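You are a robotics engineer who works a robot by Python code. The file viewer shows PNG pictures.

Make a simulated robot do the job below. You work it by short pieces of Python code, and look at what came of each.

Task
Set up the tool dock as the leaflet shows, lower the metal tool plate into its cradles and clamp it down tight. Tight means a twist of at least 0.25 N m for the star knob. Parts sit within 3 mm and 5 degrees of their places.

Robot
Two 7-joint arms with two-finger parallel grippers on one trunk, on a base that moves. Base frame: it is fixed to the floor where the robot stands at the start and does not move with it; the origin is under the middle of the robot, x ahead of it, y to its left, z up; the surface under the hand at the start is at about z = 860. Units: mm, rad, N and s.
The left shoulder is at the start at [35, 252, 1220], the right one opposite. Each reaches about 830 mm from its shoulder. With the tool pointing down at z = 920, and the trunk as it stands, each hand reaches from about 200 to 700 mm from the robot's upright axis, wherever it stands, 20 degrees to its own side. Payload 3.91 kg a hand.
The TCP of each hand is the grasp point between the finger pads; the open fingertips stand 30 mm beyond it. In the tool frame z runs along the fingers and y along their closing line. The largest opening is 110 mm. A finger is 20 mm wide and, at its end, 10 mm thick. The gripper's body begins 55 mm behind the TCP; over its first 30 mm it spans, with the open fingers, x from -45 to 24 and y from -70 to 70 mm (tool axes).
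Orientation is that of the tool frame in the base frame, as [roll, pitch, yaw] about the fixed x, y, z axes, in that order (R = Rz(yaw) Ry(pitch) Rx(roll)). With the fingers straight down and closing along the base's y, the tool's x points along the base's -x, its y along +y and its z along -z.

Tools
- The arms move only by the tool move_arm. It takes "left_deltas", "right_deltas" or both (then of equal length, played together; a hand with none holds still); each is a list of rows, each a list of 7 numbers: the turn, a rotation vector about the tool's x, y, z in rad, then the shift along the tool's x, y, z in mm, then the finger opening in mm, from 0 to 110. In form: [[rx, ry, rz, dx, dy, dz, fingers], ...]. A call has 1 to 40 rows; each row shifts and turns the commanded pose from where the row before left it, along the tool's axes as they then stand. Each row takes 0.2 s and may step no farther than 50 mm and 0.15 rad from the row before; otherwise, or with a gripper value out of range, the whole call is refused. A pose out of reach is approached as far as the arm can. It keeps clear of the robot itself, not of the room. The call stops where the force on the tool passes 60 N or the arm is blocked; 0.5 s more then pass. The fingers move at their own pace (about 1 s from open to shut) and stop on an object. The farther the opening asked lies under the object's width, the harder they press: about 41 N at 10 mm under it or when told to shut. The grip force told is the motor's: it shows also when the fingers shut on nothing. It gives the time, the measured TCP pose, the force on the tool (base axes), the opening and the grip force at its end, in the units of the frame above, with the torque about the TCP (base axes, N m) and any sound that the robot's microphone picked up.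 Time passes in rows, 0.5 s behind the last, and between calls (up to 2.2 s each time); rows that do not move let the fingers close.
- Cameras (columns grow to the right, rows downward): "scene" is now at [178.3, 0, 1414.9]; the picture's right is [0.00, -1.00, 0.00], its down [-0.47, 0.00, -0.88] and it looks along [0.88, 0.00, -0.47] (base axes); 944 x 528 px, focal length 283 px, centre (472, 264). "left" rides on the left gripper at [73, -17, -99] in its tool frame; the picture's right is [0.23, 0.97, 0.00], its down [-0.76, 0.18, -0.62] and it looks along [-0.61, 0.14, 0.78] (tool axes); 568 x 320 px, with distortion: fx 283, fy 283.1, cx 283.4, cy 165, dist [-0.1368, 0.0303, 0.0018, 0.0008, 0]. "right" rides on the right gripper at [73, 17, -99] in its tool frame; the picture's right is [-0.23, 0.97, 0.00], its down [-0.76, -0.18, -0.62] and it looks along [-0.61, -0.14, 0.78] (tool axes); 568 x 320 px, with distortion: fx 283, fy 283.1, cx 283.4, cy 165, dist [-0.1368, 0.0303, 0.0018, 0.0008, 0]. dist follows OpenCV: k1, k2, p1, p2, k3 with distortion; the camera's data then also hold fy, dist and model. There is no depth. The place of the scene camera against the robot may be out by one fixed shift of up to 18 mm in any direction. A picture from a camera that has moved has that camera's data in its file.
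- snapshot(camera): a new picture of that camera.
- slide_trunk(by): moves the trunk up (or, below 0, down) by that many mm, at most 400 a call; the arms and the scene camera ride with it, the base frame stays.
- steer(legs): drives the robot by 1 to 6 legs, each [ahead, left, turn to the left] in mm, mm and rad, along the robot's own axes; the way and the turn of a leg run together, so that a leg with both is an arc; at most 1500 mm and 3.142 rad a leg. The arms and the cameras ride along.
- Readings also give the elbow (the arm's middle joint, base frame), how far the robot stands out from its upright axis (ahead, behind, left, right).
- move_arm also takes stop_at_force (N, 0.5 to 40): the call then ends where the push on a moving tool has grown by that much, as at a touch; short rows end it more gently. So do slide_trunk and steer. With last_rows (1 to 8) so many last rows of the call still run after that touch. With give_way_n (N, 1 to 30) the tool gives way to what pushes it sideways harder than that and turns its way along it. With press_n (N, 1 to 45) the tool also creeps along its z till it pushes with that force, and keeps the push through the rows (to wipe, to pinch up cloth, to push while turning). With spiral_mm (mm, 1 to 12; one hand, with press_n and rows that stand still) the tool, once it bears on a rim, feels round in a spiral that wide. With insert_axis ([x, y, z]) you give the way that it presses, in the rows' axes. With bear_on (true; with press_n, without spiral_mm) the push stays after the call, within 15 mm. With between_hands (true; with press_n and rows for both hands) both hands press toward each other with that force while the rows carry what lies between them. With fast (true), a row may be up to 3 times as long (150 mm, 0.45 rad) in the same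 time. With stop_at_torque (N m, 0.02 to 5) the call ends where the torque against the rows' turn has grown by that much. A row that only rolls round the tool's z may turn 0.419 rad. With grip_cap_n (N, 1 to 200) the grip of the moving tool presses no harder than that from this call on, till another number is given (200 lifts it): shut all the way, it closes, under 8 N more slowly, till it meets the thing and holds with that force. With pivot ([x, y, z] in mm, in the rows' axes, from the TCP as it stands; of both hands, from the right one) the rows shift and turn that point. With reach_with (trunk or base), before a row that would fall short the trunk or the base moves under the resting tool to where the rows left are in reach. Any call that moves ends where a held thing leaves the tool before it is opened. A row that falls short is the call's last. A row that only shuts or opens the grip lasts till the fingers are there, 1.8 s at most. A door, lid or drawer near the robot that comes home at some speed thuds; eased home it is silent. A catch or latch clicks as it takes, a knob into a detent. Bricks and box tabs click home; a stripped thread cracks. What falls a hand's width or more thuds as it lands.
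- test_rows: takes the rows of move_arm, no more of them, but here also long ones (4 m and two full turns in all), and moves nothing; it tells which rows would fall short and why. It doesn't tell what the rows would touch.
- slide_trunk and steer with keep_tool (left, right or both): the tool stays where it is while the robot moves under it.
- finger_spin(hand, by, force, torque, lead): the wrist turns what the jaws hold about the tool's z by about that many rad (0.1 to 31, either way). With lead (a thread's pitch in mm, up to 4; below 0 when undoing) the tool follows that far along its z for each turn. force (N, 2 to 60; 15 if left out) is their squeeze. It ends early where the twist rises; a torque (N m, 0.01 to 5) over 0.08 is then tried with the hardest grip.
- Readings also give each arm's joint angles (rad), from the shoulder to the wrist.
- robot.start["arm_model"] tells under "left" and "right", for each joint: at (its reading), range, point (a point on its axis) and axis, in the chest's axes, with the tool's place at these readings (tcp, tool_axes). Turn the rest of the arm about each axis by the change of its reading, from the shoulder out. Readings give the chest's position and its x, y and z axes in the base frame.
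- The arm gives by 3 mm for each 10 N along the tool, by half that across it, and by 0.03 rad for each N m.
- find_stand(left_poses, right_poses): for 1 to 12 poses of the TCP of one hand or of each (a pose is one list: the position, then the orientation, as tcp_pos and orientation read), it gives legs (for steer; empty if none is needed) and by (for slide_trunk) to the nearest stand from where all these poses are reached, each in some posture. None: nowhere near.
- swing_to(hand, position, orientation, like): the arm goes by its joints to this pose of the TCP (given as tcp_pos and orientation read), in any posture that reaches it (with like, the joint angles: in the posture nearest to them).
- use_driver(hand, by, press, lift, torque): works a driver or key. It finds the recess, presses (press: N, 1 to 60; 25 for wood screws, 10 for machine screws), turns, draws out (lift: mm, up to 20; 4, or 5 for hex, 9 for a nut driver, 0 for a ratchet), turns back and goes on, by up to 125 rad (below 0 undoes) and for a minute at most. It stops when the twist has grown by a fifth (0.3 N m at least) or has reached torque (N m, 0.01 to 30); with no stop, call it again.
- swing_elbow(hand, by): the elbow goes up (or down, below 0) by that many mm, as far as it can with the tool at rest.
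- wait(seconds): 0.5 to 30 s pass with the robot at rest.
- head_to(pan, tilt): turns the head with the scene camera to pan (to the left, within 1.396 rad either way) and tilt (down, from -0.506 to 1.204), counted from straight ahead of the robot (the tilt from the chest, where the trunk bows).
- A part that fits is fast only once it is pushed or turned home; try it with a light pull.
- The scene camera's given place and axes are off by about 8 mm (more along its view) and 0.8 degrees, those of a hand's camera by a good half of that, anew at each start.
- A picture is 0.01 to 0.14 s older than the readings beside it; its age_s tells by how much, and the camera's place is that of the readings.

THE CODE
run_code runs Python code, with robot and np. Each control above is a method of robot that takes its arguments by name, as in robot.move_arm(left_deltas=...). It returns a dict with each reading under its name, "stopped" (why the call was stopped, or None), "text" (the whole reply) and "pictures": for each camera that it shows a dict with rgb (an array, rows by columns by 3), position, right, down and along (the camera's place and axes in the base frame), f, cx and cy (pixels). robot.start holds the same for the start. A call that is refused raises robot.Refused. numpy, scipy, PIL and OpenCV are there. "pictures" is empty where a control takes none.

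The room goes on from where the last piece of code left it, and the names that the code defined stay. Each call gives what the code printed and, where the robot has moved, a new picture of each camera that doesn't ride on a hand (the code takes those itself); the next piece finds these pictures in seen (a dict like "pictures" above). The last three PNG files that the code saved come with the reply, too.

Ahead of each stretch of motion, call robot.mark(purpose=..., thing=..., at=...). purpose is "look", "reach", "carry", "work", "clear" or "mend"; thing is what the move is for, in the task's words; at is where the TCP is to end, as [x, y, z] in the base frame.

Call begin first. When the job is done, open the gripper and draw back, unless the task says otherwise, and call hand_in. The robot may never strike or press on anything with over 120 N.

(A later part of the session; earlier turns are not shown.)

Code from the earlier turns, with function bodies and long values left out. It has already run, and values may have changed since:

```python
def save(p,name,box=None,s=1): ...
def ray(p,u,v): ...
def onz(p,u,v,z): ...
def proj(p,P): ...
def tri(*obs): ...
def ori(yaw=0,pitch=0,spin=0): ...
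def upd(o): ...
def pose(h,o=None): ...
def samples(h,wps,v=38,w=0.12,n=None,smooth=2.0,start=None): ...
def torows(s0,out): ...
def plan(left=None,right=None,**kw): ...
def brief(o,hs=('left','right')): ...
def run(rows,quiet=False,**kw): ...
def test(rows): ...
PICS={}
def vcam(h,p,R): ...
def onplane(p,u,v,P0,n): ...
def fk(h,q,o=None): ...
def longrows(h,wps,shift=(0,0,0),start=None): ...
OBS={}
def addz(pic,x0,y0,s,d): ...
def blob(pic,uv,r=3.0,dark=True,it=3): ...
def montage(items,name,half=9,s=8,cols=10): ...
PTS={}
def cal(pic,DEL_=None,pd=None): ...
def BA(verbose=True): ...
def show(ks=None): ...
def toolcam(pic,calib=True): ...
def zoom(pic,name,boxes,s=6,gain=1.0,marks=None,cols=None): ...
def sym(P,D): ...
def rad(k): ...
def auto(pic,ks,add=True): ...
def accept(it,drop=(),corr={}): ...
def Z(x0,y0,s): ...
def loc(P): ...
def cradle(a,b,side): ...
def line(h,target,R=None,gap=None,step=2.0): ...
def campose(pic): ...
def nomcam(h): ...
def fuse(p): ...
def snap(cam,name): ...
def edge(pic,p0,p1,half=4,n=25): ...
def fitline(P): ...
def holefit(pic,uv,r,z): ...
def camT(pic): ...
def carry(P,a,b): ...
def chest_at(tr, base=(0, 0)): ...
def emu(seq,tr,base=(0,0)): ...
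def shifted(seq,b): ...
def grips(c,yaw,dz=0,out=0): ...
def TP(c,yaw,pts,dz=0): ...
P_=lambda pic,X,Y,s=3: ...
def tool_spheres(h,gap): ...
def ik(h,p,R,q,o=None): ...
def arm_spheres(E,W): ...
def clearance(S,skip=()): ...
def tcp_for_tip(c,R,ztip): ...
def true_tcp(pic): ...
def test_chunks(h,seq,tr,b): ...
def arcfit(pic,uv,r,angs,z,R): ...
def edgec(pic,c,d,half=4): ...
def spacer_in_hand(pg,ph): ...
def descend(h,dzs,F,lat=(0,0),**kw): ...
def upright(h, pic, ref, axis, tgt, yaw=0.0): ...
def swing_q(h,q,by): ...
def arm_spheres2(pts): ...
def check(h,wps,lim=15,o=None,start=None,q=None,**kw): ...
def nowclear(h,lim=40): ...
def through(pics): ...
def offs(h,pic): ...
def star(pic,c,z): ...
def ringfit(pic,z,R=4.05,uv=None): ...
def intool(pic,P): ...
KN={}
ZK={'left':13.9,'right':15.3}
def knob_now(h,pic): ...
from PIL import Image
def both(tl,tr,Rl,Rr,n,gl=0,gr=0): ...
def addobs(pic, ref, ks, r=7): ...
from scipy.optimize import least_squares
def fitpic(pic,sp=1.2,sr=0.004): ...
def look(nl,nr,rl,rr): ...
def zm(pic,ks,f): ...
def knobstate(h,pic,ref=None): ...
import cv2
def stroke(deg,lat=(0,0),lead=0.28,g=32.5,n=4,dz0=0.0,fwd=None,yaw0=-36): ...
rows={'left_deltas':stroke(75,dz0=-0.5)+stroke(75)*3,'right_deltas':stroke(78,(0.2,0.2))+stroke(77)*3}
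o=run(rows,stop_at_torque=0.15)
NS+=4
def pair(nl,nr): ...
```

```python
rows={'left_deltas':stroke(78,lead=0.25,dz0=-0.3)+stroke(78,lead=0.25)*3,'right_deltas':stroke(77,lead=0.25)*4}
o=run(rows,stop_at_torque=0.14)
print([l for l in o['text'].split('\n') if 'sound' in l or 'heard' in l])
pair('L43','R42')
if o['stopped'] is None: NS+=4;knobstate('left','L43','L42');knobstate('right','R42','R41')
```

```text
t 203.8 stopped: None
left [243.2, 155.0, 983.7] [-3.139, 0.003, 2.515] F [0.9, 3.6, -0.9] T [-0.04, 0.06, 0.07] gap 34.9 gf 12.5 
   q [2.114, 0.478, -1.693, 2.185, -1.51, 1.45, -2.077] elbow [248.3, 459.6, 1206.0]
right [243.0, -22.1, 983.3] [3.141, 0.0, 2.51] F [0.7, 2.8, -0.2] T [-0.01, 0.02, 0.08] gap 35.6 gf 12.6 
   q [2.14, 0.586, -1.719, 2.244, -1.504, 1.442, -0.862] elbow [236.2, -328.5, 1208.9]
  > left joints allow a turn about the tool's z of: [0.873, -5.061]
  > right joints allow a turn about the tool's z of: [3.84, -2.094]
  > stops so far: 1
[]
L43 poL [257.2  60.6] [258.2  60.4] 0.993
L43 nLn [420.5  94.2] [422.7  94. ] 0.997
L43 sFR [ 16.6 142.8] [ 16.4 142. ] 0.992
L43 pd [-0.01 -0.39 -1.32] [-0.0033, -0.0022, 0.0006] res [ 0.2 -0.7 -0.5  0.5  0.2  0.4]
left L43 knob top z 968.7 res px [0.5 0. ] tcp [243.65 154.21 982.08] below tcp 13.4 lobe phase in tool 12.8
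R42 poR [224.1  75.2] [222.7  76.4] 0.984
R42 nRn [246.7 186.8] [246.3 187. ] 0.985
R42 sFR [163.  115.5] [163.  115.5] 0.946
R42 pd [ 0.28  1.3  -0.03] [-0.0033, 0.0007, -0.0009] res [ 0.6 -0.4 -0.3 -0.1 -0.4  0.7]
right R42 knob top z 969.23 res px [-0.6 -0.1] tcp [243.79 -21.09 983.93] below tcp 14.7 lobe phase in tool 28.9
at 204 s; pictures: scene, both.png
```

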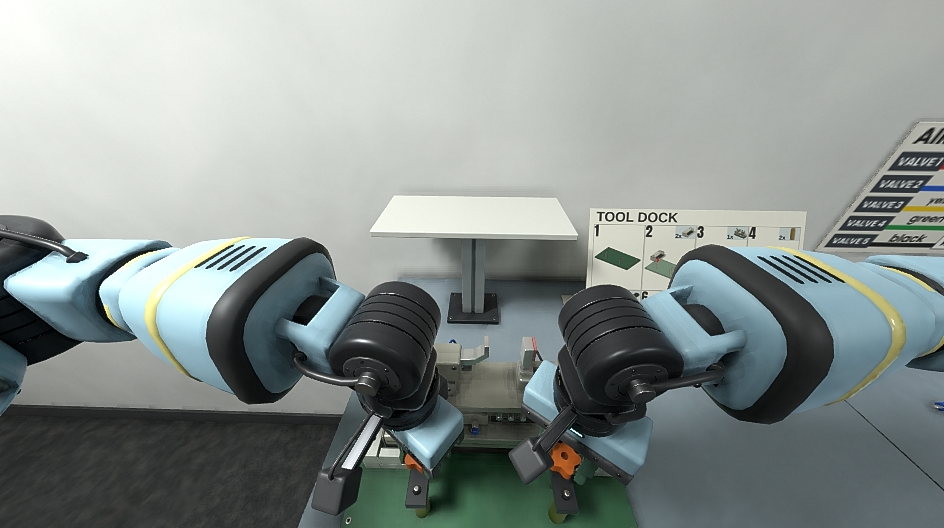

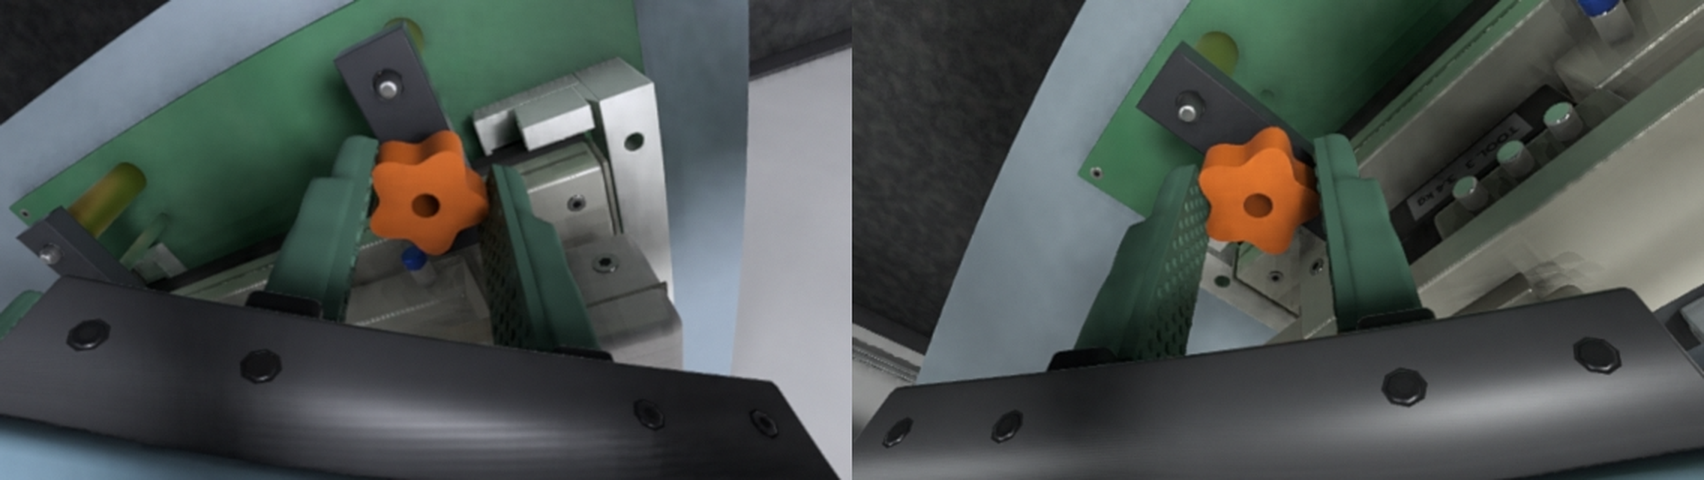

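```python
def yawof(h):
    R=pose(h)[1];return np.degrees(np.arctan2(-R[1,0],-R[0,0]))
def regrip(deg,g,dz0=0.0):
    a=np.radians(deg);n=int(np.ceil(a/0.415))
    return [[0,0,0,0,0,0,46]]+[[0,0,-a/n,0,0,-dz0/n,46]]*n+[[0,0,0,0,0,0,g]]
def turnrows(deg,g,n,lead=1.25):
    a=np.radians(deg);return [[0,0,a/n,0,0,lead*deg/360/n,g]]*n
def tq(o): return {h:(o[h+'_torque'][2],o[h+'_ft_force'],o[h+'_finger_gap'],o[h+'_gripper_force'],round(yawof(h),1)) for h in('left','right')}
for k in range(3):
    o=run({'left_deltas':regrip(76,30.5,0.2),'right_deltas':regrip(76,30.5)},quiet=True);print('grip',tq(o))
    o=run({'left_deltas':turnrows(76,30.5,8),'right_deltas':turnrows(76,30.5,8)},quiet=True,stop_at_torque=0.13);NS+=1
    print('turn',o['time_s'],o['stopped'],tq(o),[l for l in o['text'].split('\n') if 'sound' in l or 'heard' in l])
    if o['stopped'] or max(o['left_torque'][2],o['right_torque'][2])>0.13: break
pair('L44','R43')
if o['stopped'] is None: knobstate('left','L44','L43');knobstate('right','R43','R42')
```

```text
grip {'left': (0.01, [-1.5, 2.1, 1.6], 34.7, 18.9, np.float64(40.3)), 'right': (0.04, [0.1, 0.5, 0.4], 35.6, 19.2, np.float64(40.1))}
turn 207.9 None {'left': (0.01, [2.8, 2.4, 0.7], 34.7, 19.0, np.float64(-35.8)), 'right': (0.05, [-0.9, 1.9, 0.6], 35.6, 19.3, np.float64(-36.1))} []
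grip {'left': (0.04, [-1.0, 0.8, -0.5], 34.6, 15.5, np.float64(40.4)), 'right': (0.03, [0.9, 0.6, -0.2], 35.4, 20.4, np.float64(40.5))}
turn 212.0 None {'left': (0.01, [2.9, 4.7, 0.4], 34.4, 14.9, np.float64(-35.4)), 'right': (0.02, [-2.9, -4.4, 0.1], 35.4, 20.1, np.float64(-35.8))} []
grip {'left': (-0.03, [-0.2, 1.3, 0.0], 35.1, 19.0, np.float64(39.9)), 'right': (-0.04, [2.0, -2.9, -0.3], 35.5, 21.0, np.float64(40.0))}
turn 216.4 None {'left': (0.03, [2.0, 3.7, 1.4], 34.9, 18.7, np.float64(-36.1)), 'right': (0.04, [-1.8, -1.7, -0.1], 35.5, 20.9, np.float64(-35.7))} []
L44 poL [255.6  59.7] [257.4  59.7] 0.996
L44 nLn [420.4  93.2] [421.4  92.8] 0.998
L44 sFR [ 15.6 143.1] [ 16.6 141.9] 0.994
L44 pd [-0.72 -0.43  0.19] [-0.0025, -0.0028, 0.0011] res [-0.1 -0.7 -0.1  0.6  0.1  0.5]
left L44 knob top z 967.75 res px [0.4 0. ] tcp [243.86 154.51 982.9 ] below tcp 15.2 lobe phase in tool 23.6
R43 poR [225.2  73.7] [224.   73.9] 0.977
R43 nRn [246.4 185.8] [246.2 185.8] 0.995
R43 sFR [162.8 113.6] [162.8 113.4] 0.981
R43 pd [ 0.54  0.7  -0.11] [-0.0024, 0.001, -0.0015] res [ 0.5 -0.1 -0.3 -0.2 -0.4  0.5]
right R43 knob top z 968.62 res px [-0.7 -0.1] tcp [243.99 -22.29 983.55] below tcp 14.9 lobe phase in tool -27.4
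at 216 s; pictures: scene, both.png
```

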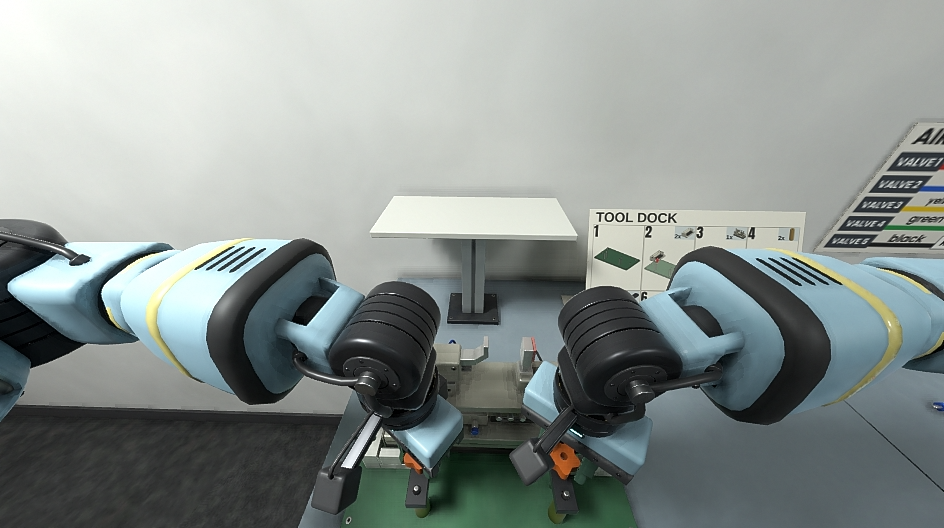

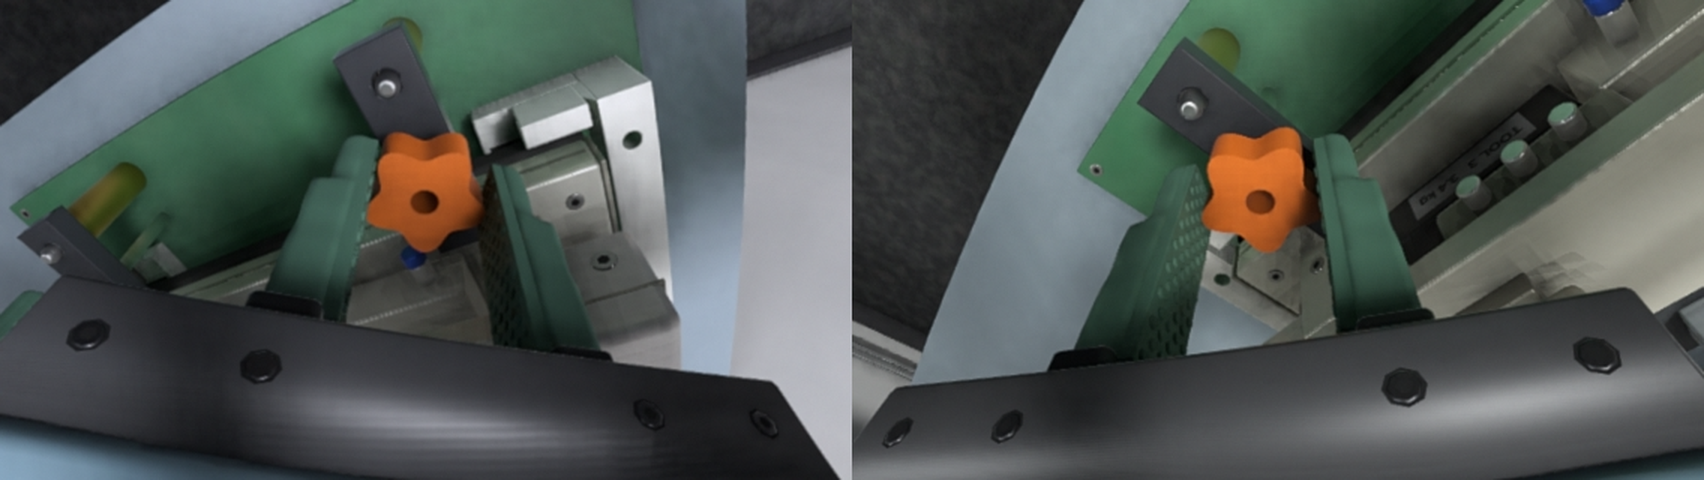

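```python
for k in range(4):
    o=run({'left_deltas':regrip(74,30.5,0.2),'right_deltas':regrip(72,30.5,0.1)},quiet=True);print('grip',tq(o))
    o=run({'left_deltas':turnrows(74,30.5,7),'right_deltas':turnrows(72,30.5,7)},quiet=True,stop_at_torque=0.13);NS+=1
    print('turn',o['time_s'],o['stopped'],tq(o),[l for l in o['text'].split('\n') if 'sound' in l or 'heard' in l])
    if o['stopped'] or max(o['left_torque'][2],o['right_torque'][2])>0.13: break
pair('L45','R44')
if o['stopped'] is None: knobstate('left','L45','L44');knobstate('right','R44','R43')
```

```text
grip {'left': (0.05, [-0.5, 1.9, 0.2], 35.3, 18.0, np.float64(38.4)), 'right': (0.0, [2.3, -1.9, 0.9], 35.6, 20.0, np.float64(36.4))}
turn 220.4 None {'left': (0.06, [3.5, 2.8, 0.2], 35.3, 18.1, np.float64(-35.8)), 'right': (0.04, [-2.9, -1.8, 0.1], 35.6, 19.7, np.float64(-36.0))} []
grip {'left': (-0.04, [-1.4, 0.7, -0.1], 34.9, 19.2, np.float64(38.4)), 'right': (0.02, [0.1, -1.3, 0.6], 35.3, 19.8, np.float64(36.1))}
turn 225.1 None {'left': (0.02, [2.1, 3.9, 0.2], 34.9, 19.7, np.float64(-35.9)), 'right': (0.04, [-2.9, -1.1, 0.2], 35.3, 19.6, np.float64(-35.8))} []
grip {'left': (0.06, [-1.0, 1.1, 0.2], 35.3, 21.6, np.float64(38.3)), 'right': (0.06, [1.9, -2.7, 0.2], 35.5, 22.1, np.float64(36.2))}
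turn 229.4 None {'left': (0.06, [2.2, 1.2, 0.6], 35.3, 21.3, np.float64(-36.0)), 'right': (0.05, [-0.2, -0.4, -0.3], 35.5, 22.1, np.float64(-36.0))} []
grip {'left': (0.03, [-0.1, -0.3, 1.0], 35.7, 21.9, np.float64(38.3)), 'right': (0.05, [1.2, -1.0, 0.7], 35.3, 19.0, np.float64(36.2))}
turn 233.4 None {'left': (0.05, [-1.2, 3.9, 0.2], 35.7, 21.9, np.float64(-36.0)), 'right': (0.05, [-0.2, -3.8, 0.3], 35.3, 19.4, np.float64(-36.1))} []
L45 poL [259.8  57.3] [259.6  58.7] 0.993
L45 nLn [421.3  91.5] [421.7  91.9] 0.997
L45 sFR [ 18.1 141.1] [ 18.5 140.9] 0.986
L45 pd [-0.64  0.58 -0.62] [-0.003, -0.0025, -0.0003] res [ 0.2 -0.9 -0.4  0.7  0.1  0.5]
left L45 knob top z 966.93 res px [0.4 0. ] tcp [243.49 153.72 984.65] below tcp 17.7 lobe phase in tool 30.6
R44 poR [224.7  74.5] [224.5  74.7] 0.983
R44 nRn [246.9 186.4] [247.3 186. ] 0.995
R44 sFR [163.  114.5] [163.8 113.9] 0.958
R44 pd [0.17 0.76 0.19] [-0.0041, 0.0011, -0.0013] res [ 0.5 -0.3 -0.3 -0.2 -0.5  0.7]
right R44 knob top z 967.29 res px [-0.6 -0. ] tcp [243.58 -22.25 983.45] below tcp 16.2 lobe phase in tool -27.6
at 233 s; pictures: scene, both.png
```

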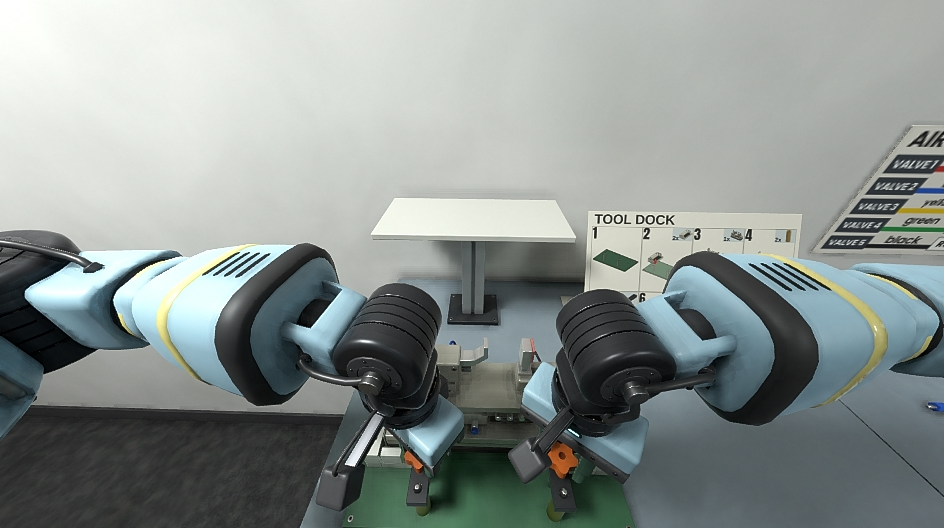

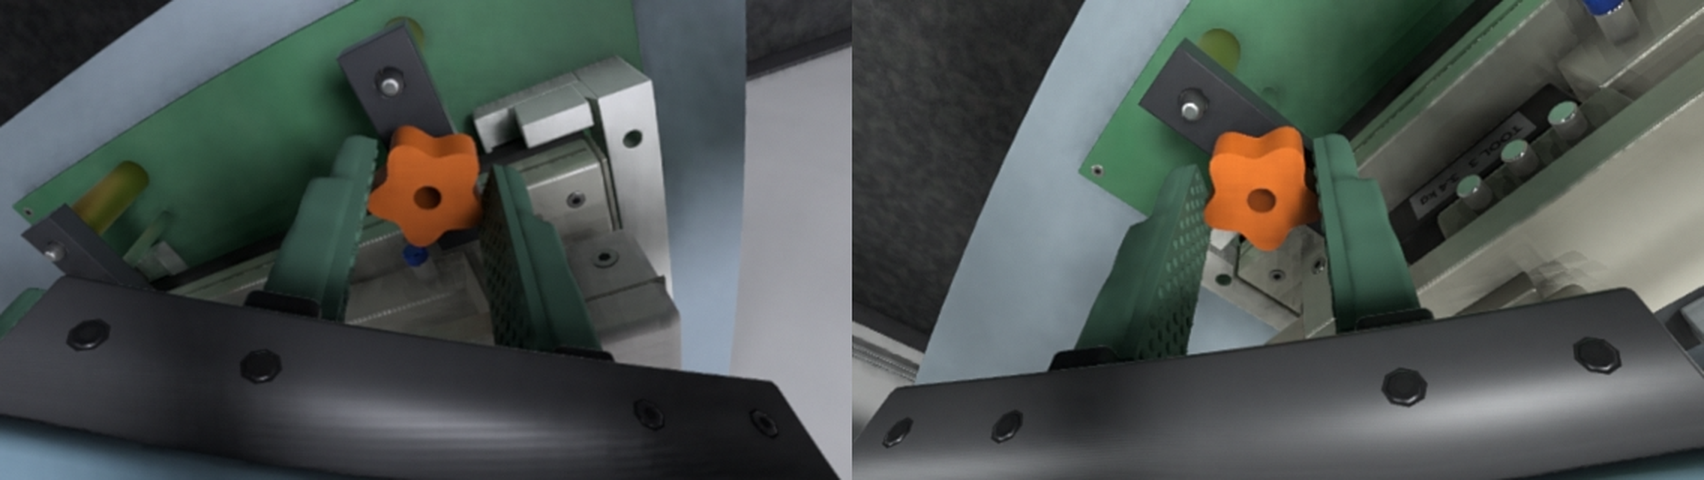

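```python
for k in range(4):
    o=run({'left_deltas':regrip(73,30.5,-1.2 if k==0 else 0),'right_deltas':regrip(72,30.5,0.0)},quiet=True);print('grip',tq(o))
    o=run({'left_deltas':turnrows(73,30.5,7),'right_deltas':turnrows(72,30.5,7)},quiet=True,stop_at_torque=0.13);NS+=1
    print('turn',o['time_s'],o['stopped'],tq(o),[l for l in o['text'].split('\n') if 'sound' in l or 'heard' in l])
    if o['stopped'] or max(o['left_torque'][2],o['right_torque'][2])>0.13: break
pair('L46','R45')
print(o['chest position'],o['chest axes'],o['trunk travel left (down, up)'])
if o['stopped'] is None: knobstate('left','L46','L45');knobstate('right','R45','R44')
```

```text
grip {'left': (0.0, [0.3, -0.7, 0.7], 35.5, 19.6, np.float64(37.4)), 'right': (0.03, [3.1, 0.6, 0.1], 35.1, 21.0, np.float64(36.2))}
turn 237.3 None {'left': (0.03, [-0.6, 4.2, 0.9], 35.5, 19.9, np.float64(-36.0)), 'right': (0.04, [2.5, -4.1, 0.4], 35.1, 20.8, np.float64(-35.7))} []
grip {'left': (0.05, [0.5, -0.6, -1.1], 35.5, 21.5, np.float64(37.3)), 'right': (0.0, [2.1, -1.9, -0.1], 35.1, 20.8, np.float64(36.4))}
turn 241.2 None {'left': (0.12, [-0.8, 1.5, -0.2], 35.5, 21.8, np.float64(-35.7)), 'right': (0.08, [-1.2, -3.6, -0.6], 35.1, 20.1, np.float64(-35.8))} []
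grip {'left': (0.03, [-0.6, -0.4, 0.2], 35.5, 19.7, np.float64(37.3)), 'right': (0.02, [1.1, -0.9, 0.3], 35.2, 19.9, np.float64(36.1))}
turn 244.2 stopped in row 3 (right hand): the torque grew by the amount asked; the commanded pose is now the measured one {'left': (-0.1, [-0.2, 0.0, 0.2], 35.5, 19.9, np.float64(27.5)), 'right': (-0.11, [0.4, -0.5, 0.0], 35.2, 19.2, np.float64(26.9))} []
[-74.8, 80.8, 1179.5] [[0.9194, 0.003, -0.3933], [-0.0032, 1.0, 0.0], [0.3933, 0.0013, 0.9194]] [-432.0, 82.0]
at 244 s; pictures: scene, both.png
```

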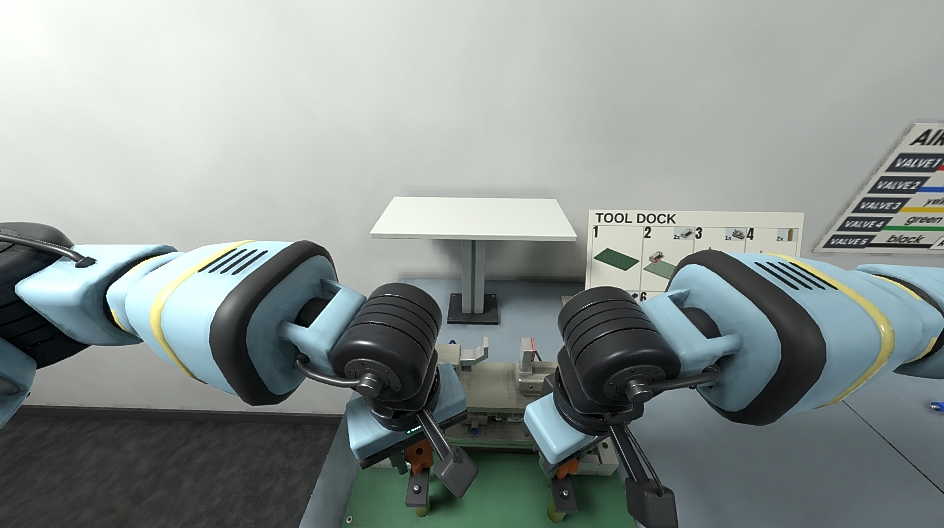

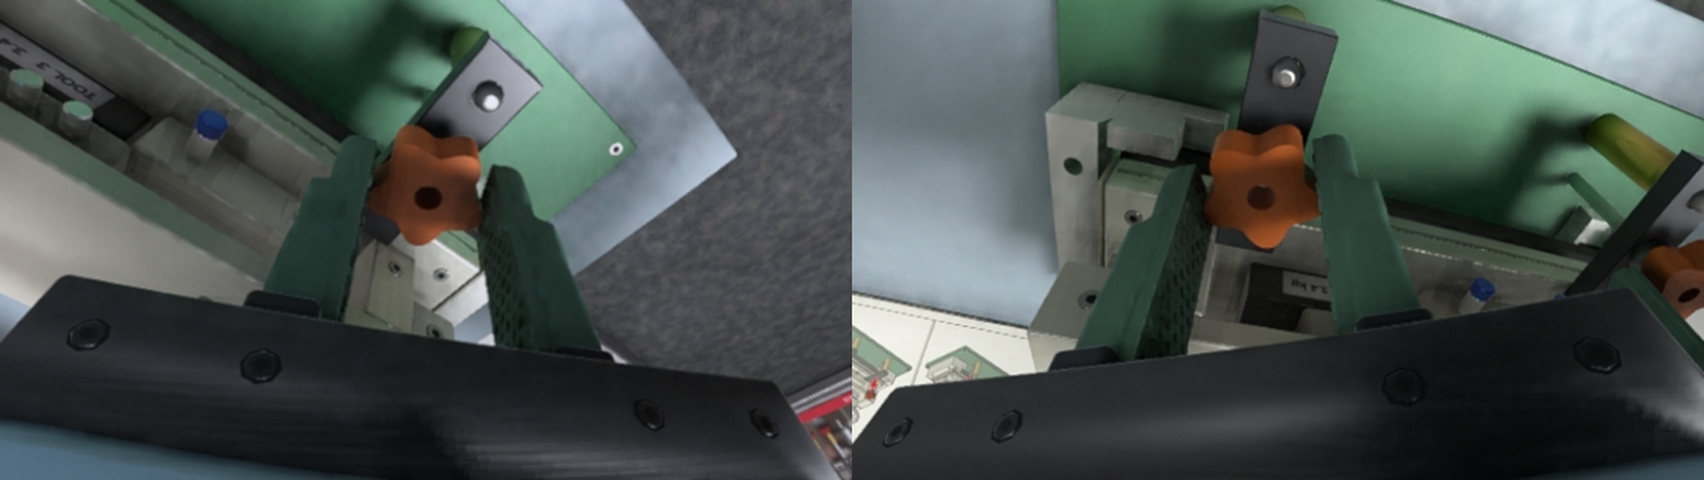

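```python
robot.mark(purpose='work',thing='star knobs',at=[244.2,153.2,982.0])
sq=[[0,0,0.02,0,0,0,0]]
o=run({'left_deltas':[[0,0,0,0,0,0,0]],'right_deltas':[[0,0,0,0,0,0,0]]},quiet=True);print('grip',tq(o))
base=min(o['left_torque'][2],o['right_torque'][2])
o=run({'left_deltas':turnrows(60,0,18),'right_deltas':turnrows(60,0,18)},quiet=True,stop_at_torque=round(0.45-base,2))
print('turn',o['time_s'],o['stopped'],tq(o));print(o['text'][-500:])
pair('L47','R46')
```

```text
grip {'left': (0.02, [0.4, -0.5, -0.3], 35.4, 39.5, np.float64(27.5)), 'right': (-0.01, [0.7, 0.0, -0.1], 34.9, 39.1, np.float64(26.9))}
turn 248.8 None {'left': (0.32, [0.0, 4.0, 0.7], 35.3, 38.9, np.float64(-31.7)), 'right': (0.25, [1.8, -4.1, 0.2], 34.9, 39.2, np.float64(-32.3))}
1.716, 2.239, -1.522, 1.45, -0.932]
right_elbow: [236.5, -327.6, 1211.4]
left joints allow a turn about the tool's z of: [0.873, -5.061]
right joints allow a turn about the tool's z of: [3.84, -2.094]
trunk travel left (down, up): [-432.0, 82.0]
robot x, y, heading: [-108.5, 83.7, 0.001]
stands out: [427.0, 280.0, 440.0, 477.0]
chest position: [-74.7, 82.3, 1180.1]
chest axes: [[0.9204, 0.003, -0.3909], [-0.0032, 1.0, 0.0], [0.3909, 0.0012, 0.9205]]
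head pan, tilt: [0.037, 0.611]
stops so far: 1
at 249 s; pictures: scene, both.png
```

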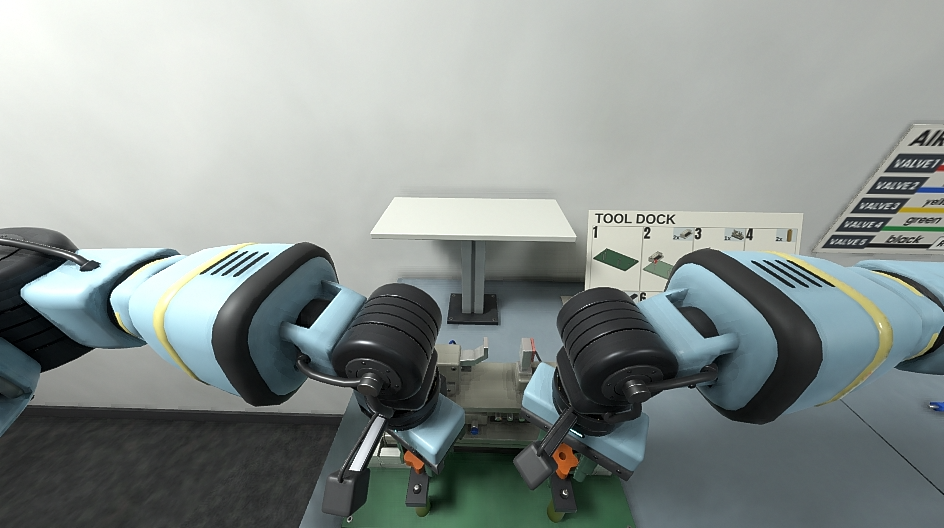

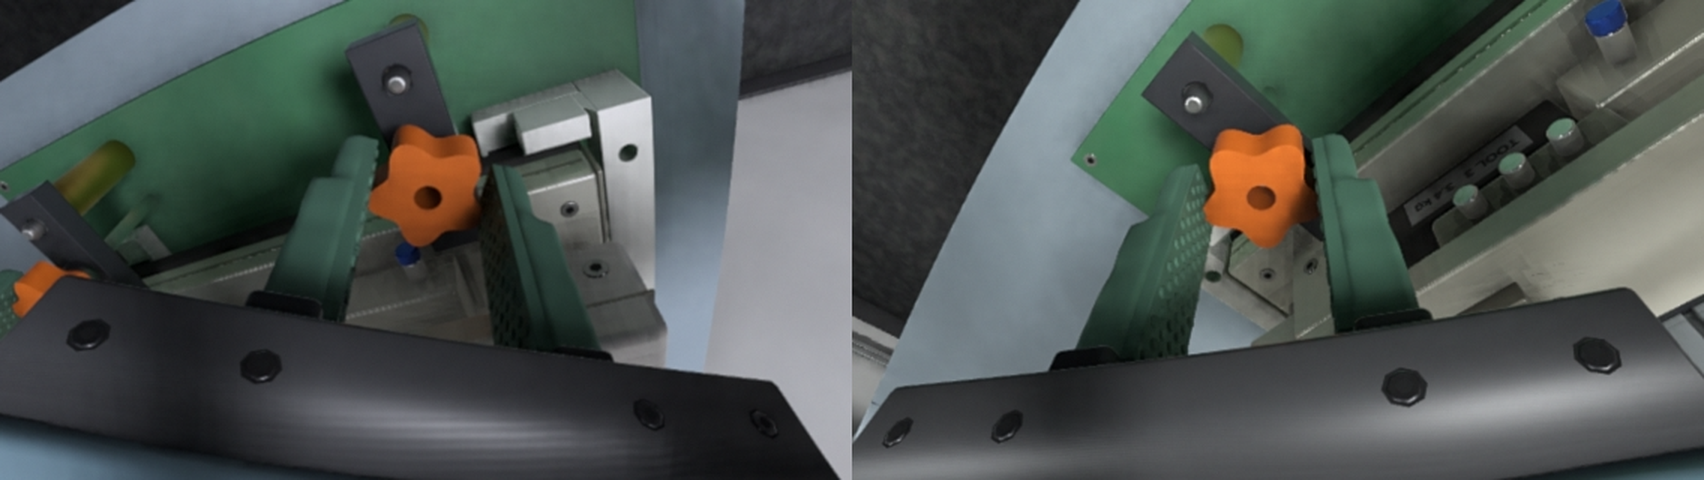

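```python
o=run({'left_deltas':regrip(70,0),'right_deltas':regrip(70,0)},quiet=True);print('grip',tq(o))
o=run({'left_deltas':turnrows(48,0,12),'right_deltas':turnrows(68,0,12)},quiet=True,stop_at_torque=0.55)
print('turn',o['time_s'],o['stopped'],tq(o));print([l for l in o['text'].split('\n') if 'sound' in l or 'heard' in l], [k for k in o if k not in ('stopped','text','pictures') and not k.startswith(('left','right'))])
pair('L48','R47')
```

```text
grip {'left': (-0.01, [1.1, -0.9, -0.1], 35.1, 41.0, np.float64(37.7)), 'right': (-0.03, [0.0, 0.9, 2.3], 35.5, 41.2, np.float64(37.4))}
turn 256.4 None {'left': (0.44, [1.2, 2.3, 1.6], 34.2, 38.1, np.float64(-9.4)), 'right': (0.53, [3.8, 0.8, 2.7], 33.8, 41.0, np.float64(-30.2))}
[] ['time_s', 'trunk travel left (down, up)', 'robot x, y, heading', 'stands out', 'chest position', 'chest axes', 'head pan, tilt', 'stops so far']
at 256 s; pictures: scene, both.png
```

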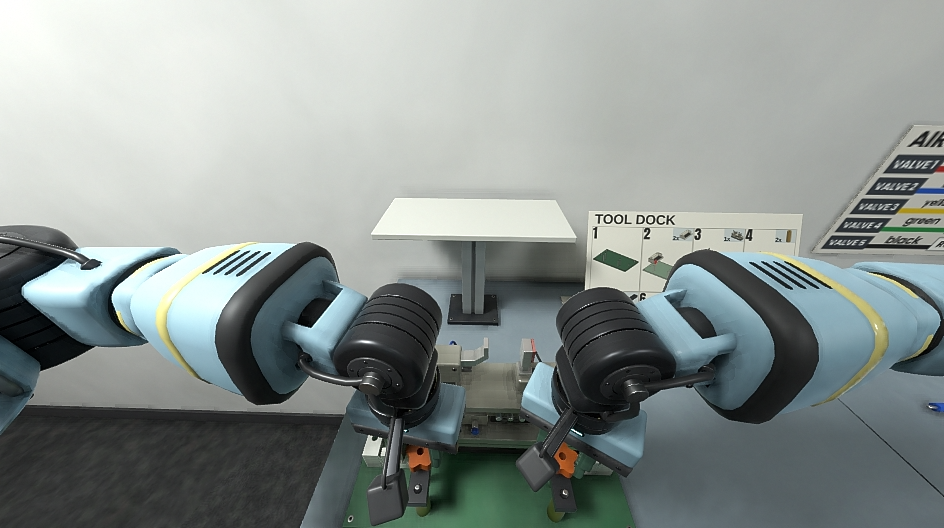

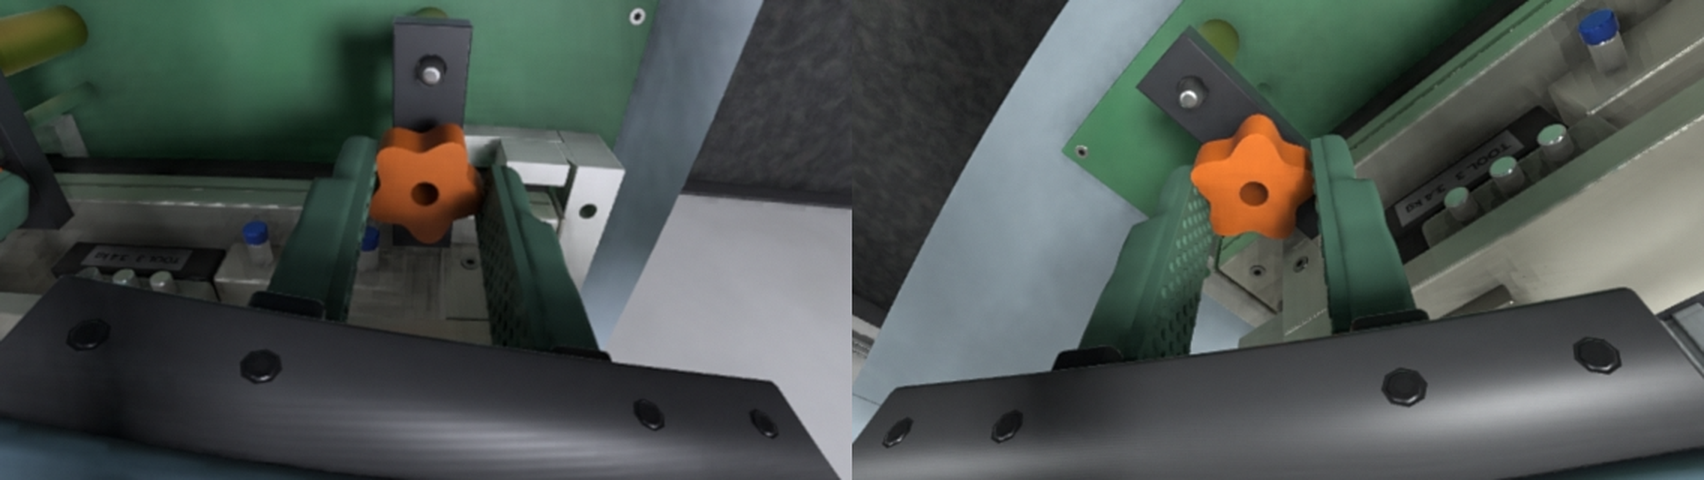

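```python
pl,Rl=pose('left');pr,Rr=pose('right')
wl=[(pl+[0,0,30],Rl,52),(pl+[-15,25,75],ori(-12,0,0),60),(np.array([205,290,1090.]),ori(-25,0,0),70)]
wr=[(pr+[0,0,30],Rr,52),(pr+[-15,-25,75],ori(-18,0,0),60),(np.array([205,-160,1090.]),ori(15,0,0),70)]
check('left',wl);check('right',wr)
rows=plan(left=wl,right=wr)
for k in rows: rows[k]=[[0,0,0,0,0,0,50]]+[r[:6]+[max(50,r[6])] for r in rows[k]]
print(len(rows['left_deltas']));print(np.round(rows['left_deltas'],2));print(np.round(rows['right_deltas'],2))
print(robot.test_rows(**rows)['text'][:300])
```

```text
left 8 rows; end q [ 2.24  0.96 -1.45  2.41 -1.21  1.68 -2.1 ] elbow [ 148.  590. 1237.] err 0.1 {('tip', 'stL'): (9, 1)}
right 10 rows; end q [ 2.25  1.09 -1.46  2.43 -1.21  1.7  -2.03] elbow [ 118. -452. 1229.] err 0.1 {('tip', 'stR'): (10, 1)}
11
[[  0.     0.     0.     0.     0.     0.    50.  ]
 [ -0.    -0.    -0.    -0.03   0.    -5.65  50.  ]
 [  0.     0.     0.     1.64   2.01 -14.29  50.  ]
 [  0.     0.     0.01   4.95   5.9  -22.1   50.  ]
 [  0.     0.     0.03   8.56  12.26 -20.81  58.03]
 [  0.     0.     0.04  10.74  18.12 -14.76  61.21]
 [  0.     0.     0.05  11.97  22.1   -9.42  63.8 ]
 [  0.     0.     0.05  13.33  23.11  -7.44  66.16]
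 [  0.     0.     0.05  12.8   19.68  -6.54  68.23]
 [  0.     0.     0.03   8.48  11.78  -4.04  69.52]
 [  0.     0.     0.01   3.31   4.32  -1.52  70.  ]]
[[  0.     0.     0.     0.     0.     0.    50.  ]
 [ -0.     0.    -0.    -0.08  -0.16  -8.87  50.  ]
 [ -0.     0.    -0.04  -0.11  -4.94 -20.68  50.  ]
 [ -0.     0.    -0.08   0.23 -11.79 -25.89  56.54]
 [ -0.     0.    -0.11  -0.31 -17.81 -17.32  59.93]
 [ -0.     0.    -0.11  -0.66 -21.06  -9.65  62.33]
 [  0.     0.    -0.11   0.81 -22.61  -6.2   64.28]
 [  0.     0.    -0.11   3.33 -22.37  -6.2   66.23]
 [  0.     0.    -0.11   5.77 -21.66  -6.15  68.17]
 [  0.     0.    -0.08   5.65 -14.5   -4.27  69.51]
 [  0.     0.    -0.03   2.48  -5.16  -1.57  70.  ]]
every row is in reach
at 256 s; pictures: scene
```

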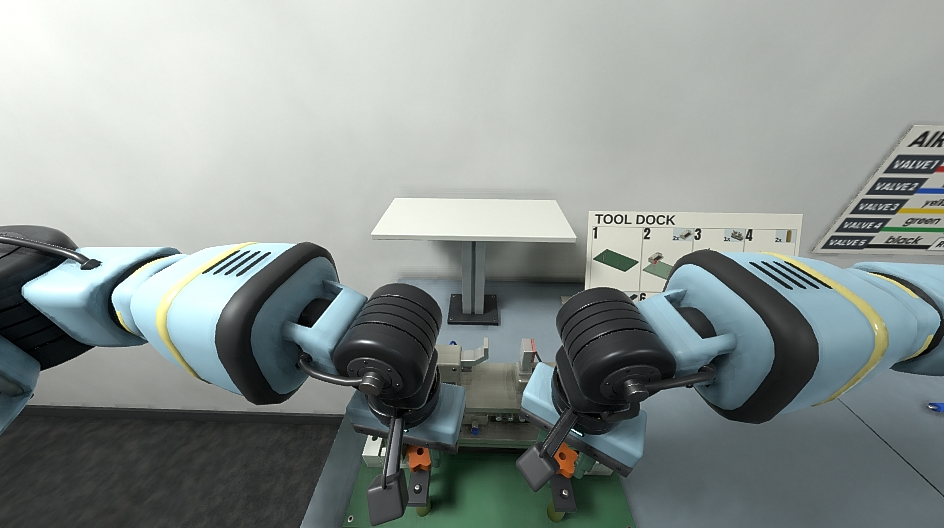

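```python
robot.mark(purpose='clear',thing='star knobs',at=[205.0,290.0,1090.0])
for k in rows: rows[k]=[r[:6]+[max(54,r[6])] for r in rows[k]]
o=run(rows)
print([l for l in o['text'].split('\n') if 'sound' in l or 'heard' in l])
snap('scene','S19');pair('L49','R48')
zoom('S19','zs.png',[(320,310,660,528)],s=4)
```

```text
t 259.9 stopped: None
left [204.8, 289.5, 1089.6] [3.141, 0.002, 2.692] F [-0.7, 0.0, 0.1] T [0.01, -0.01, -0.01] gap 69.4 gf 0.1 
   q [2.224, 0.963, -1.449, 2.414, -1.22, 1.677, -2.115] elbow [148.0, 590.6, 1235.8]
right [202.4, -162.1, 1090.4] [3.14, 0.0, -2.896] F [-0.1, 0.3, -0.3] T [-0.02, -0.03, 0.02] gap 70.1 gf 0.1 
   q [2.204, 1.098, -1.422, 2.433, -1.22, 1.717, -2.012] elbow [115.4, -448.7, 1224.3]
  > left joints allow a turn about the tool's z of: [0.873, -5.236]
  > right joints allow a turn about the tool's z of: [5.061, -1.047]
  > stops so far: 1
[]
at 260 s; pictures: scene, both.png, zs.png
```

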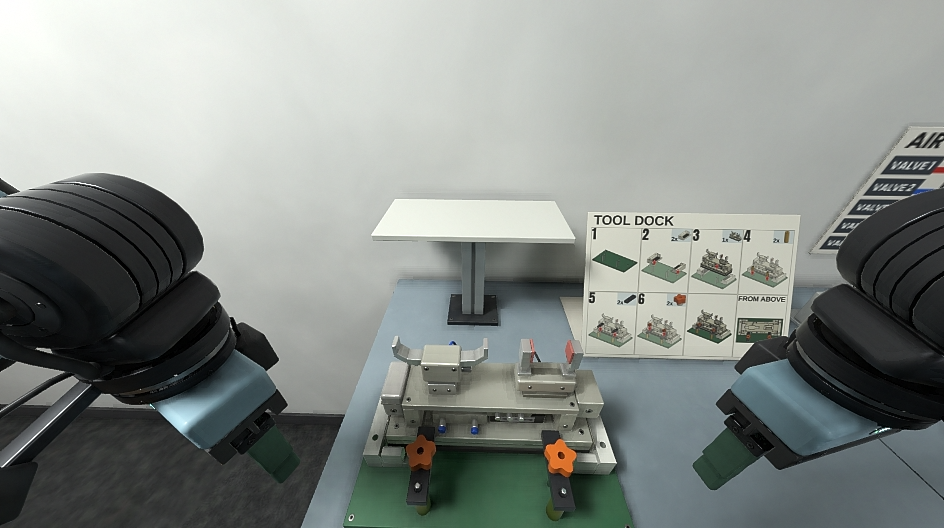

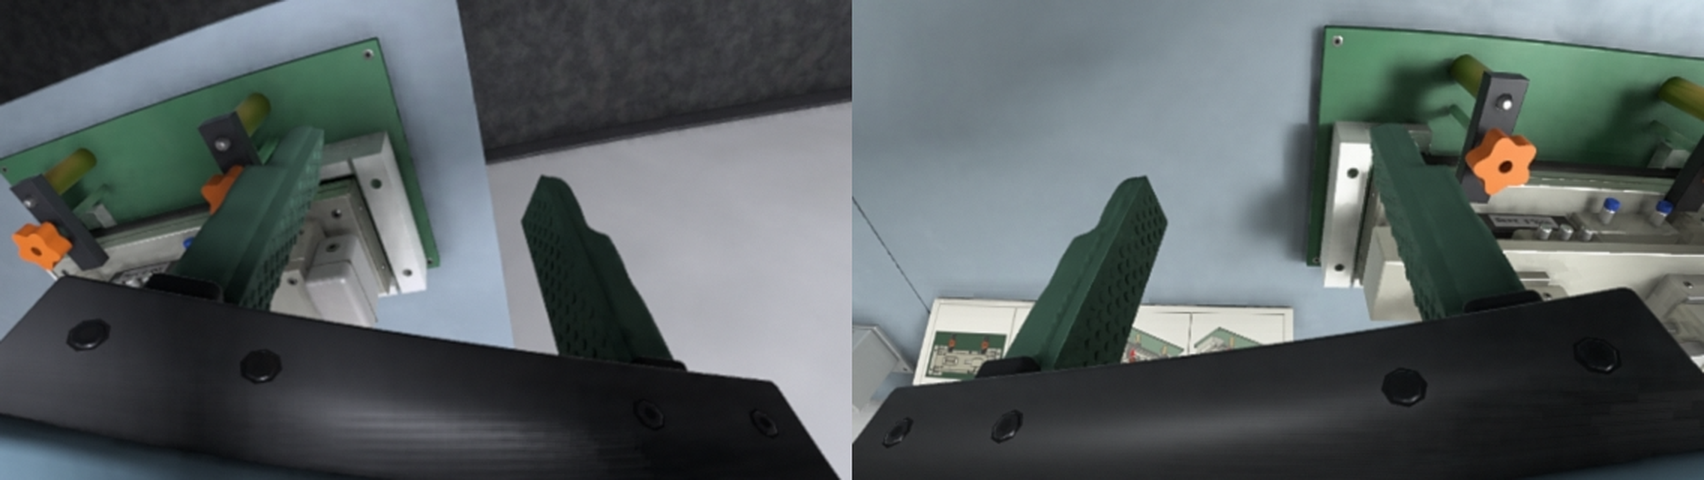

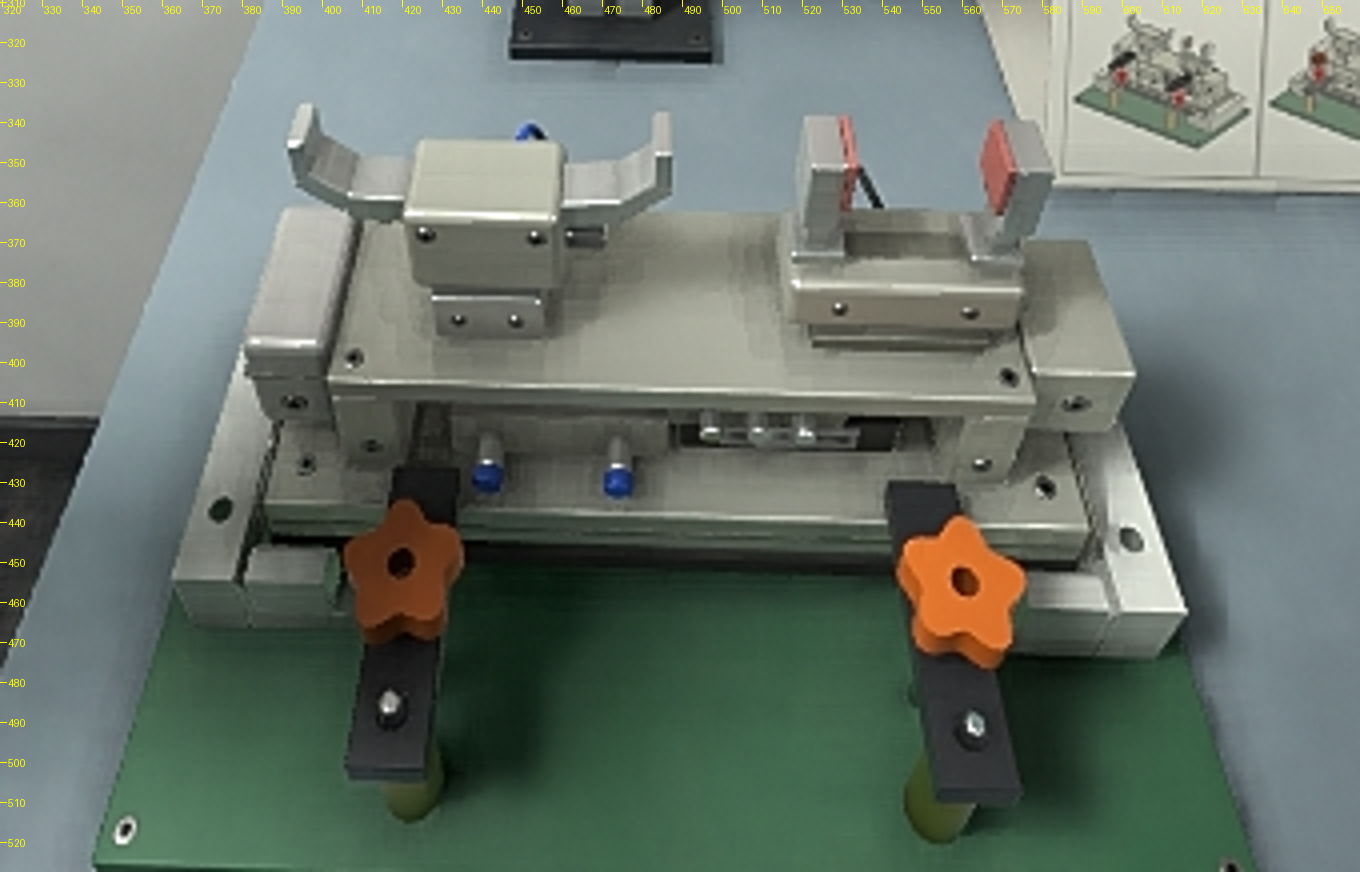

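```python
c=cal('S19')
for k in ('poL','poR','nLn','nRn','sFL'): print(k,proj(c,PTS[k])[0].round(1))
OBS[('S19','poL')]=np.array([417.0,485.2]);OBS[('S19','poR')]=np.array([563.0,490.0])
OBS[('S19','nLn')]=blob('S19',np.array([374.5,436.3]),r=4);OBS[('S19','nRn')]=blob('S19',np.array([602.2,443.8]),r=4);OBS[('S19','sFL')]=blob('S19',np.array([351,516.5]),r=2)
fitpic('S19',sp=4,sr=0.01);c=cal('S19')
for nm,cs in (('L',[(406,500.5),(426,501),(434,426.3),(417.7,426)]),('R',[(552.5,506.3),(574,506.8),(557.3,429.8),(541,429.5)])):
    W=np.array([onz(c,u,v,940.5) for u,v in cs]);a=W[:2].mean(0);b=W[2:].mean(0)
    print(nm,'heel',a,'nose',b,'yaw',np.degrees(np.arctan2(*(b-a)[[1,0]])).round(1))
for nm,uv in (('L',(420.2,450)),('R',(560.5,454.5))):
    b=blob('S19',np.array(uv),r=5);print(nm,'knob',onz(c,*b,966))
zoom('S19','zs.png',[(580,205,805,362)],s=6)
zoom('R48','zr.png',[(380,25,500,155)],s=7)
zoom('L49','zl.png',[(0,90,110,200)],s=7,gain=1.4)
```

```text
poL [417.2 485.4]
poR [563.4 490.2]
nLn [374.8 437.2]
nRn [602.4 444.4]
sFL [351.1 516.8]
S19 pd [-1.16 -0.45 -0.07] [0.0004, -0.0022, 0.0] res [ 0.1  0.2  0.2  0.1 -0.2  0.4 -0.1 -0.1 -0.1 -0.5]
L heel [200.73 152.44 940.5 ] nose [285.74 154.49 940.5 ] yaw 1.4
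R heel [200.15 -20.61 940.5 ] nose [285.99 -21.11 940.5 ] yaw -0.3
L knob [244.31 153.28 966.  ]
R knob [243.93 -22.97 966.  ]
at 260 s; pictures: zs.png, zr.png, zl.png
```

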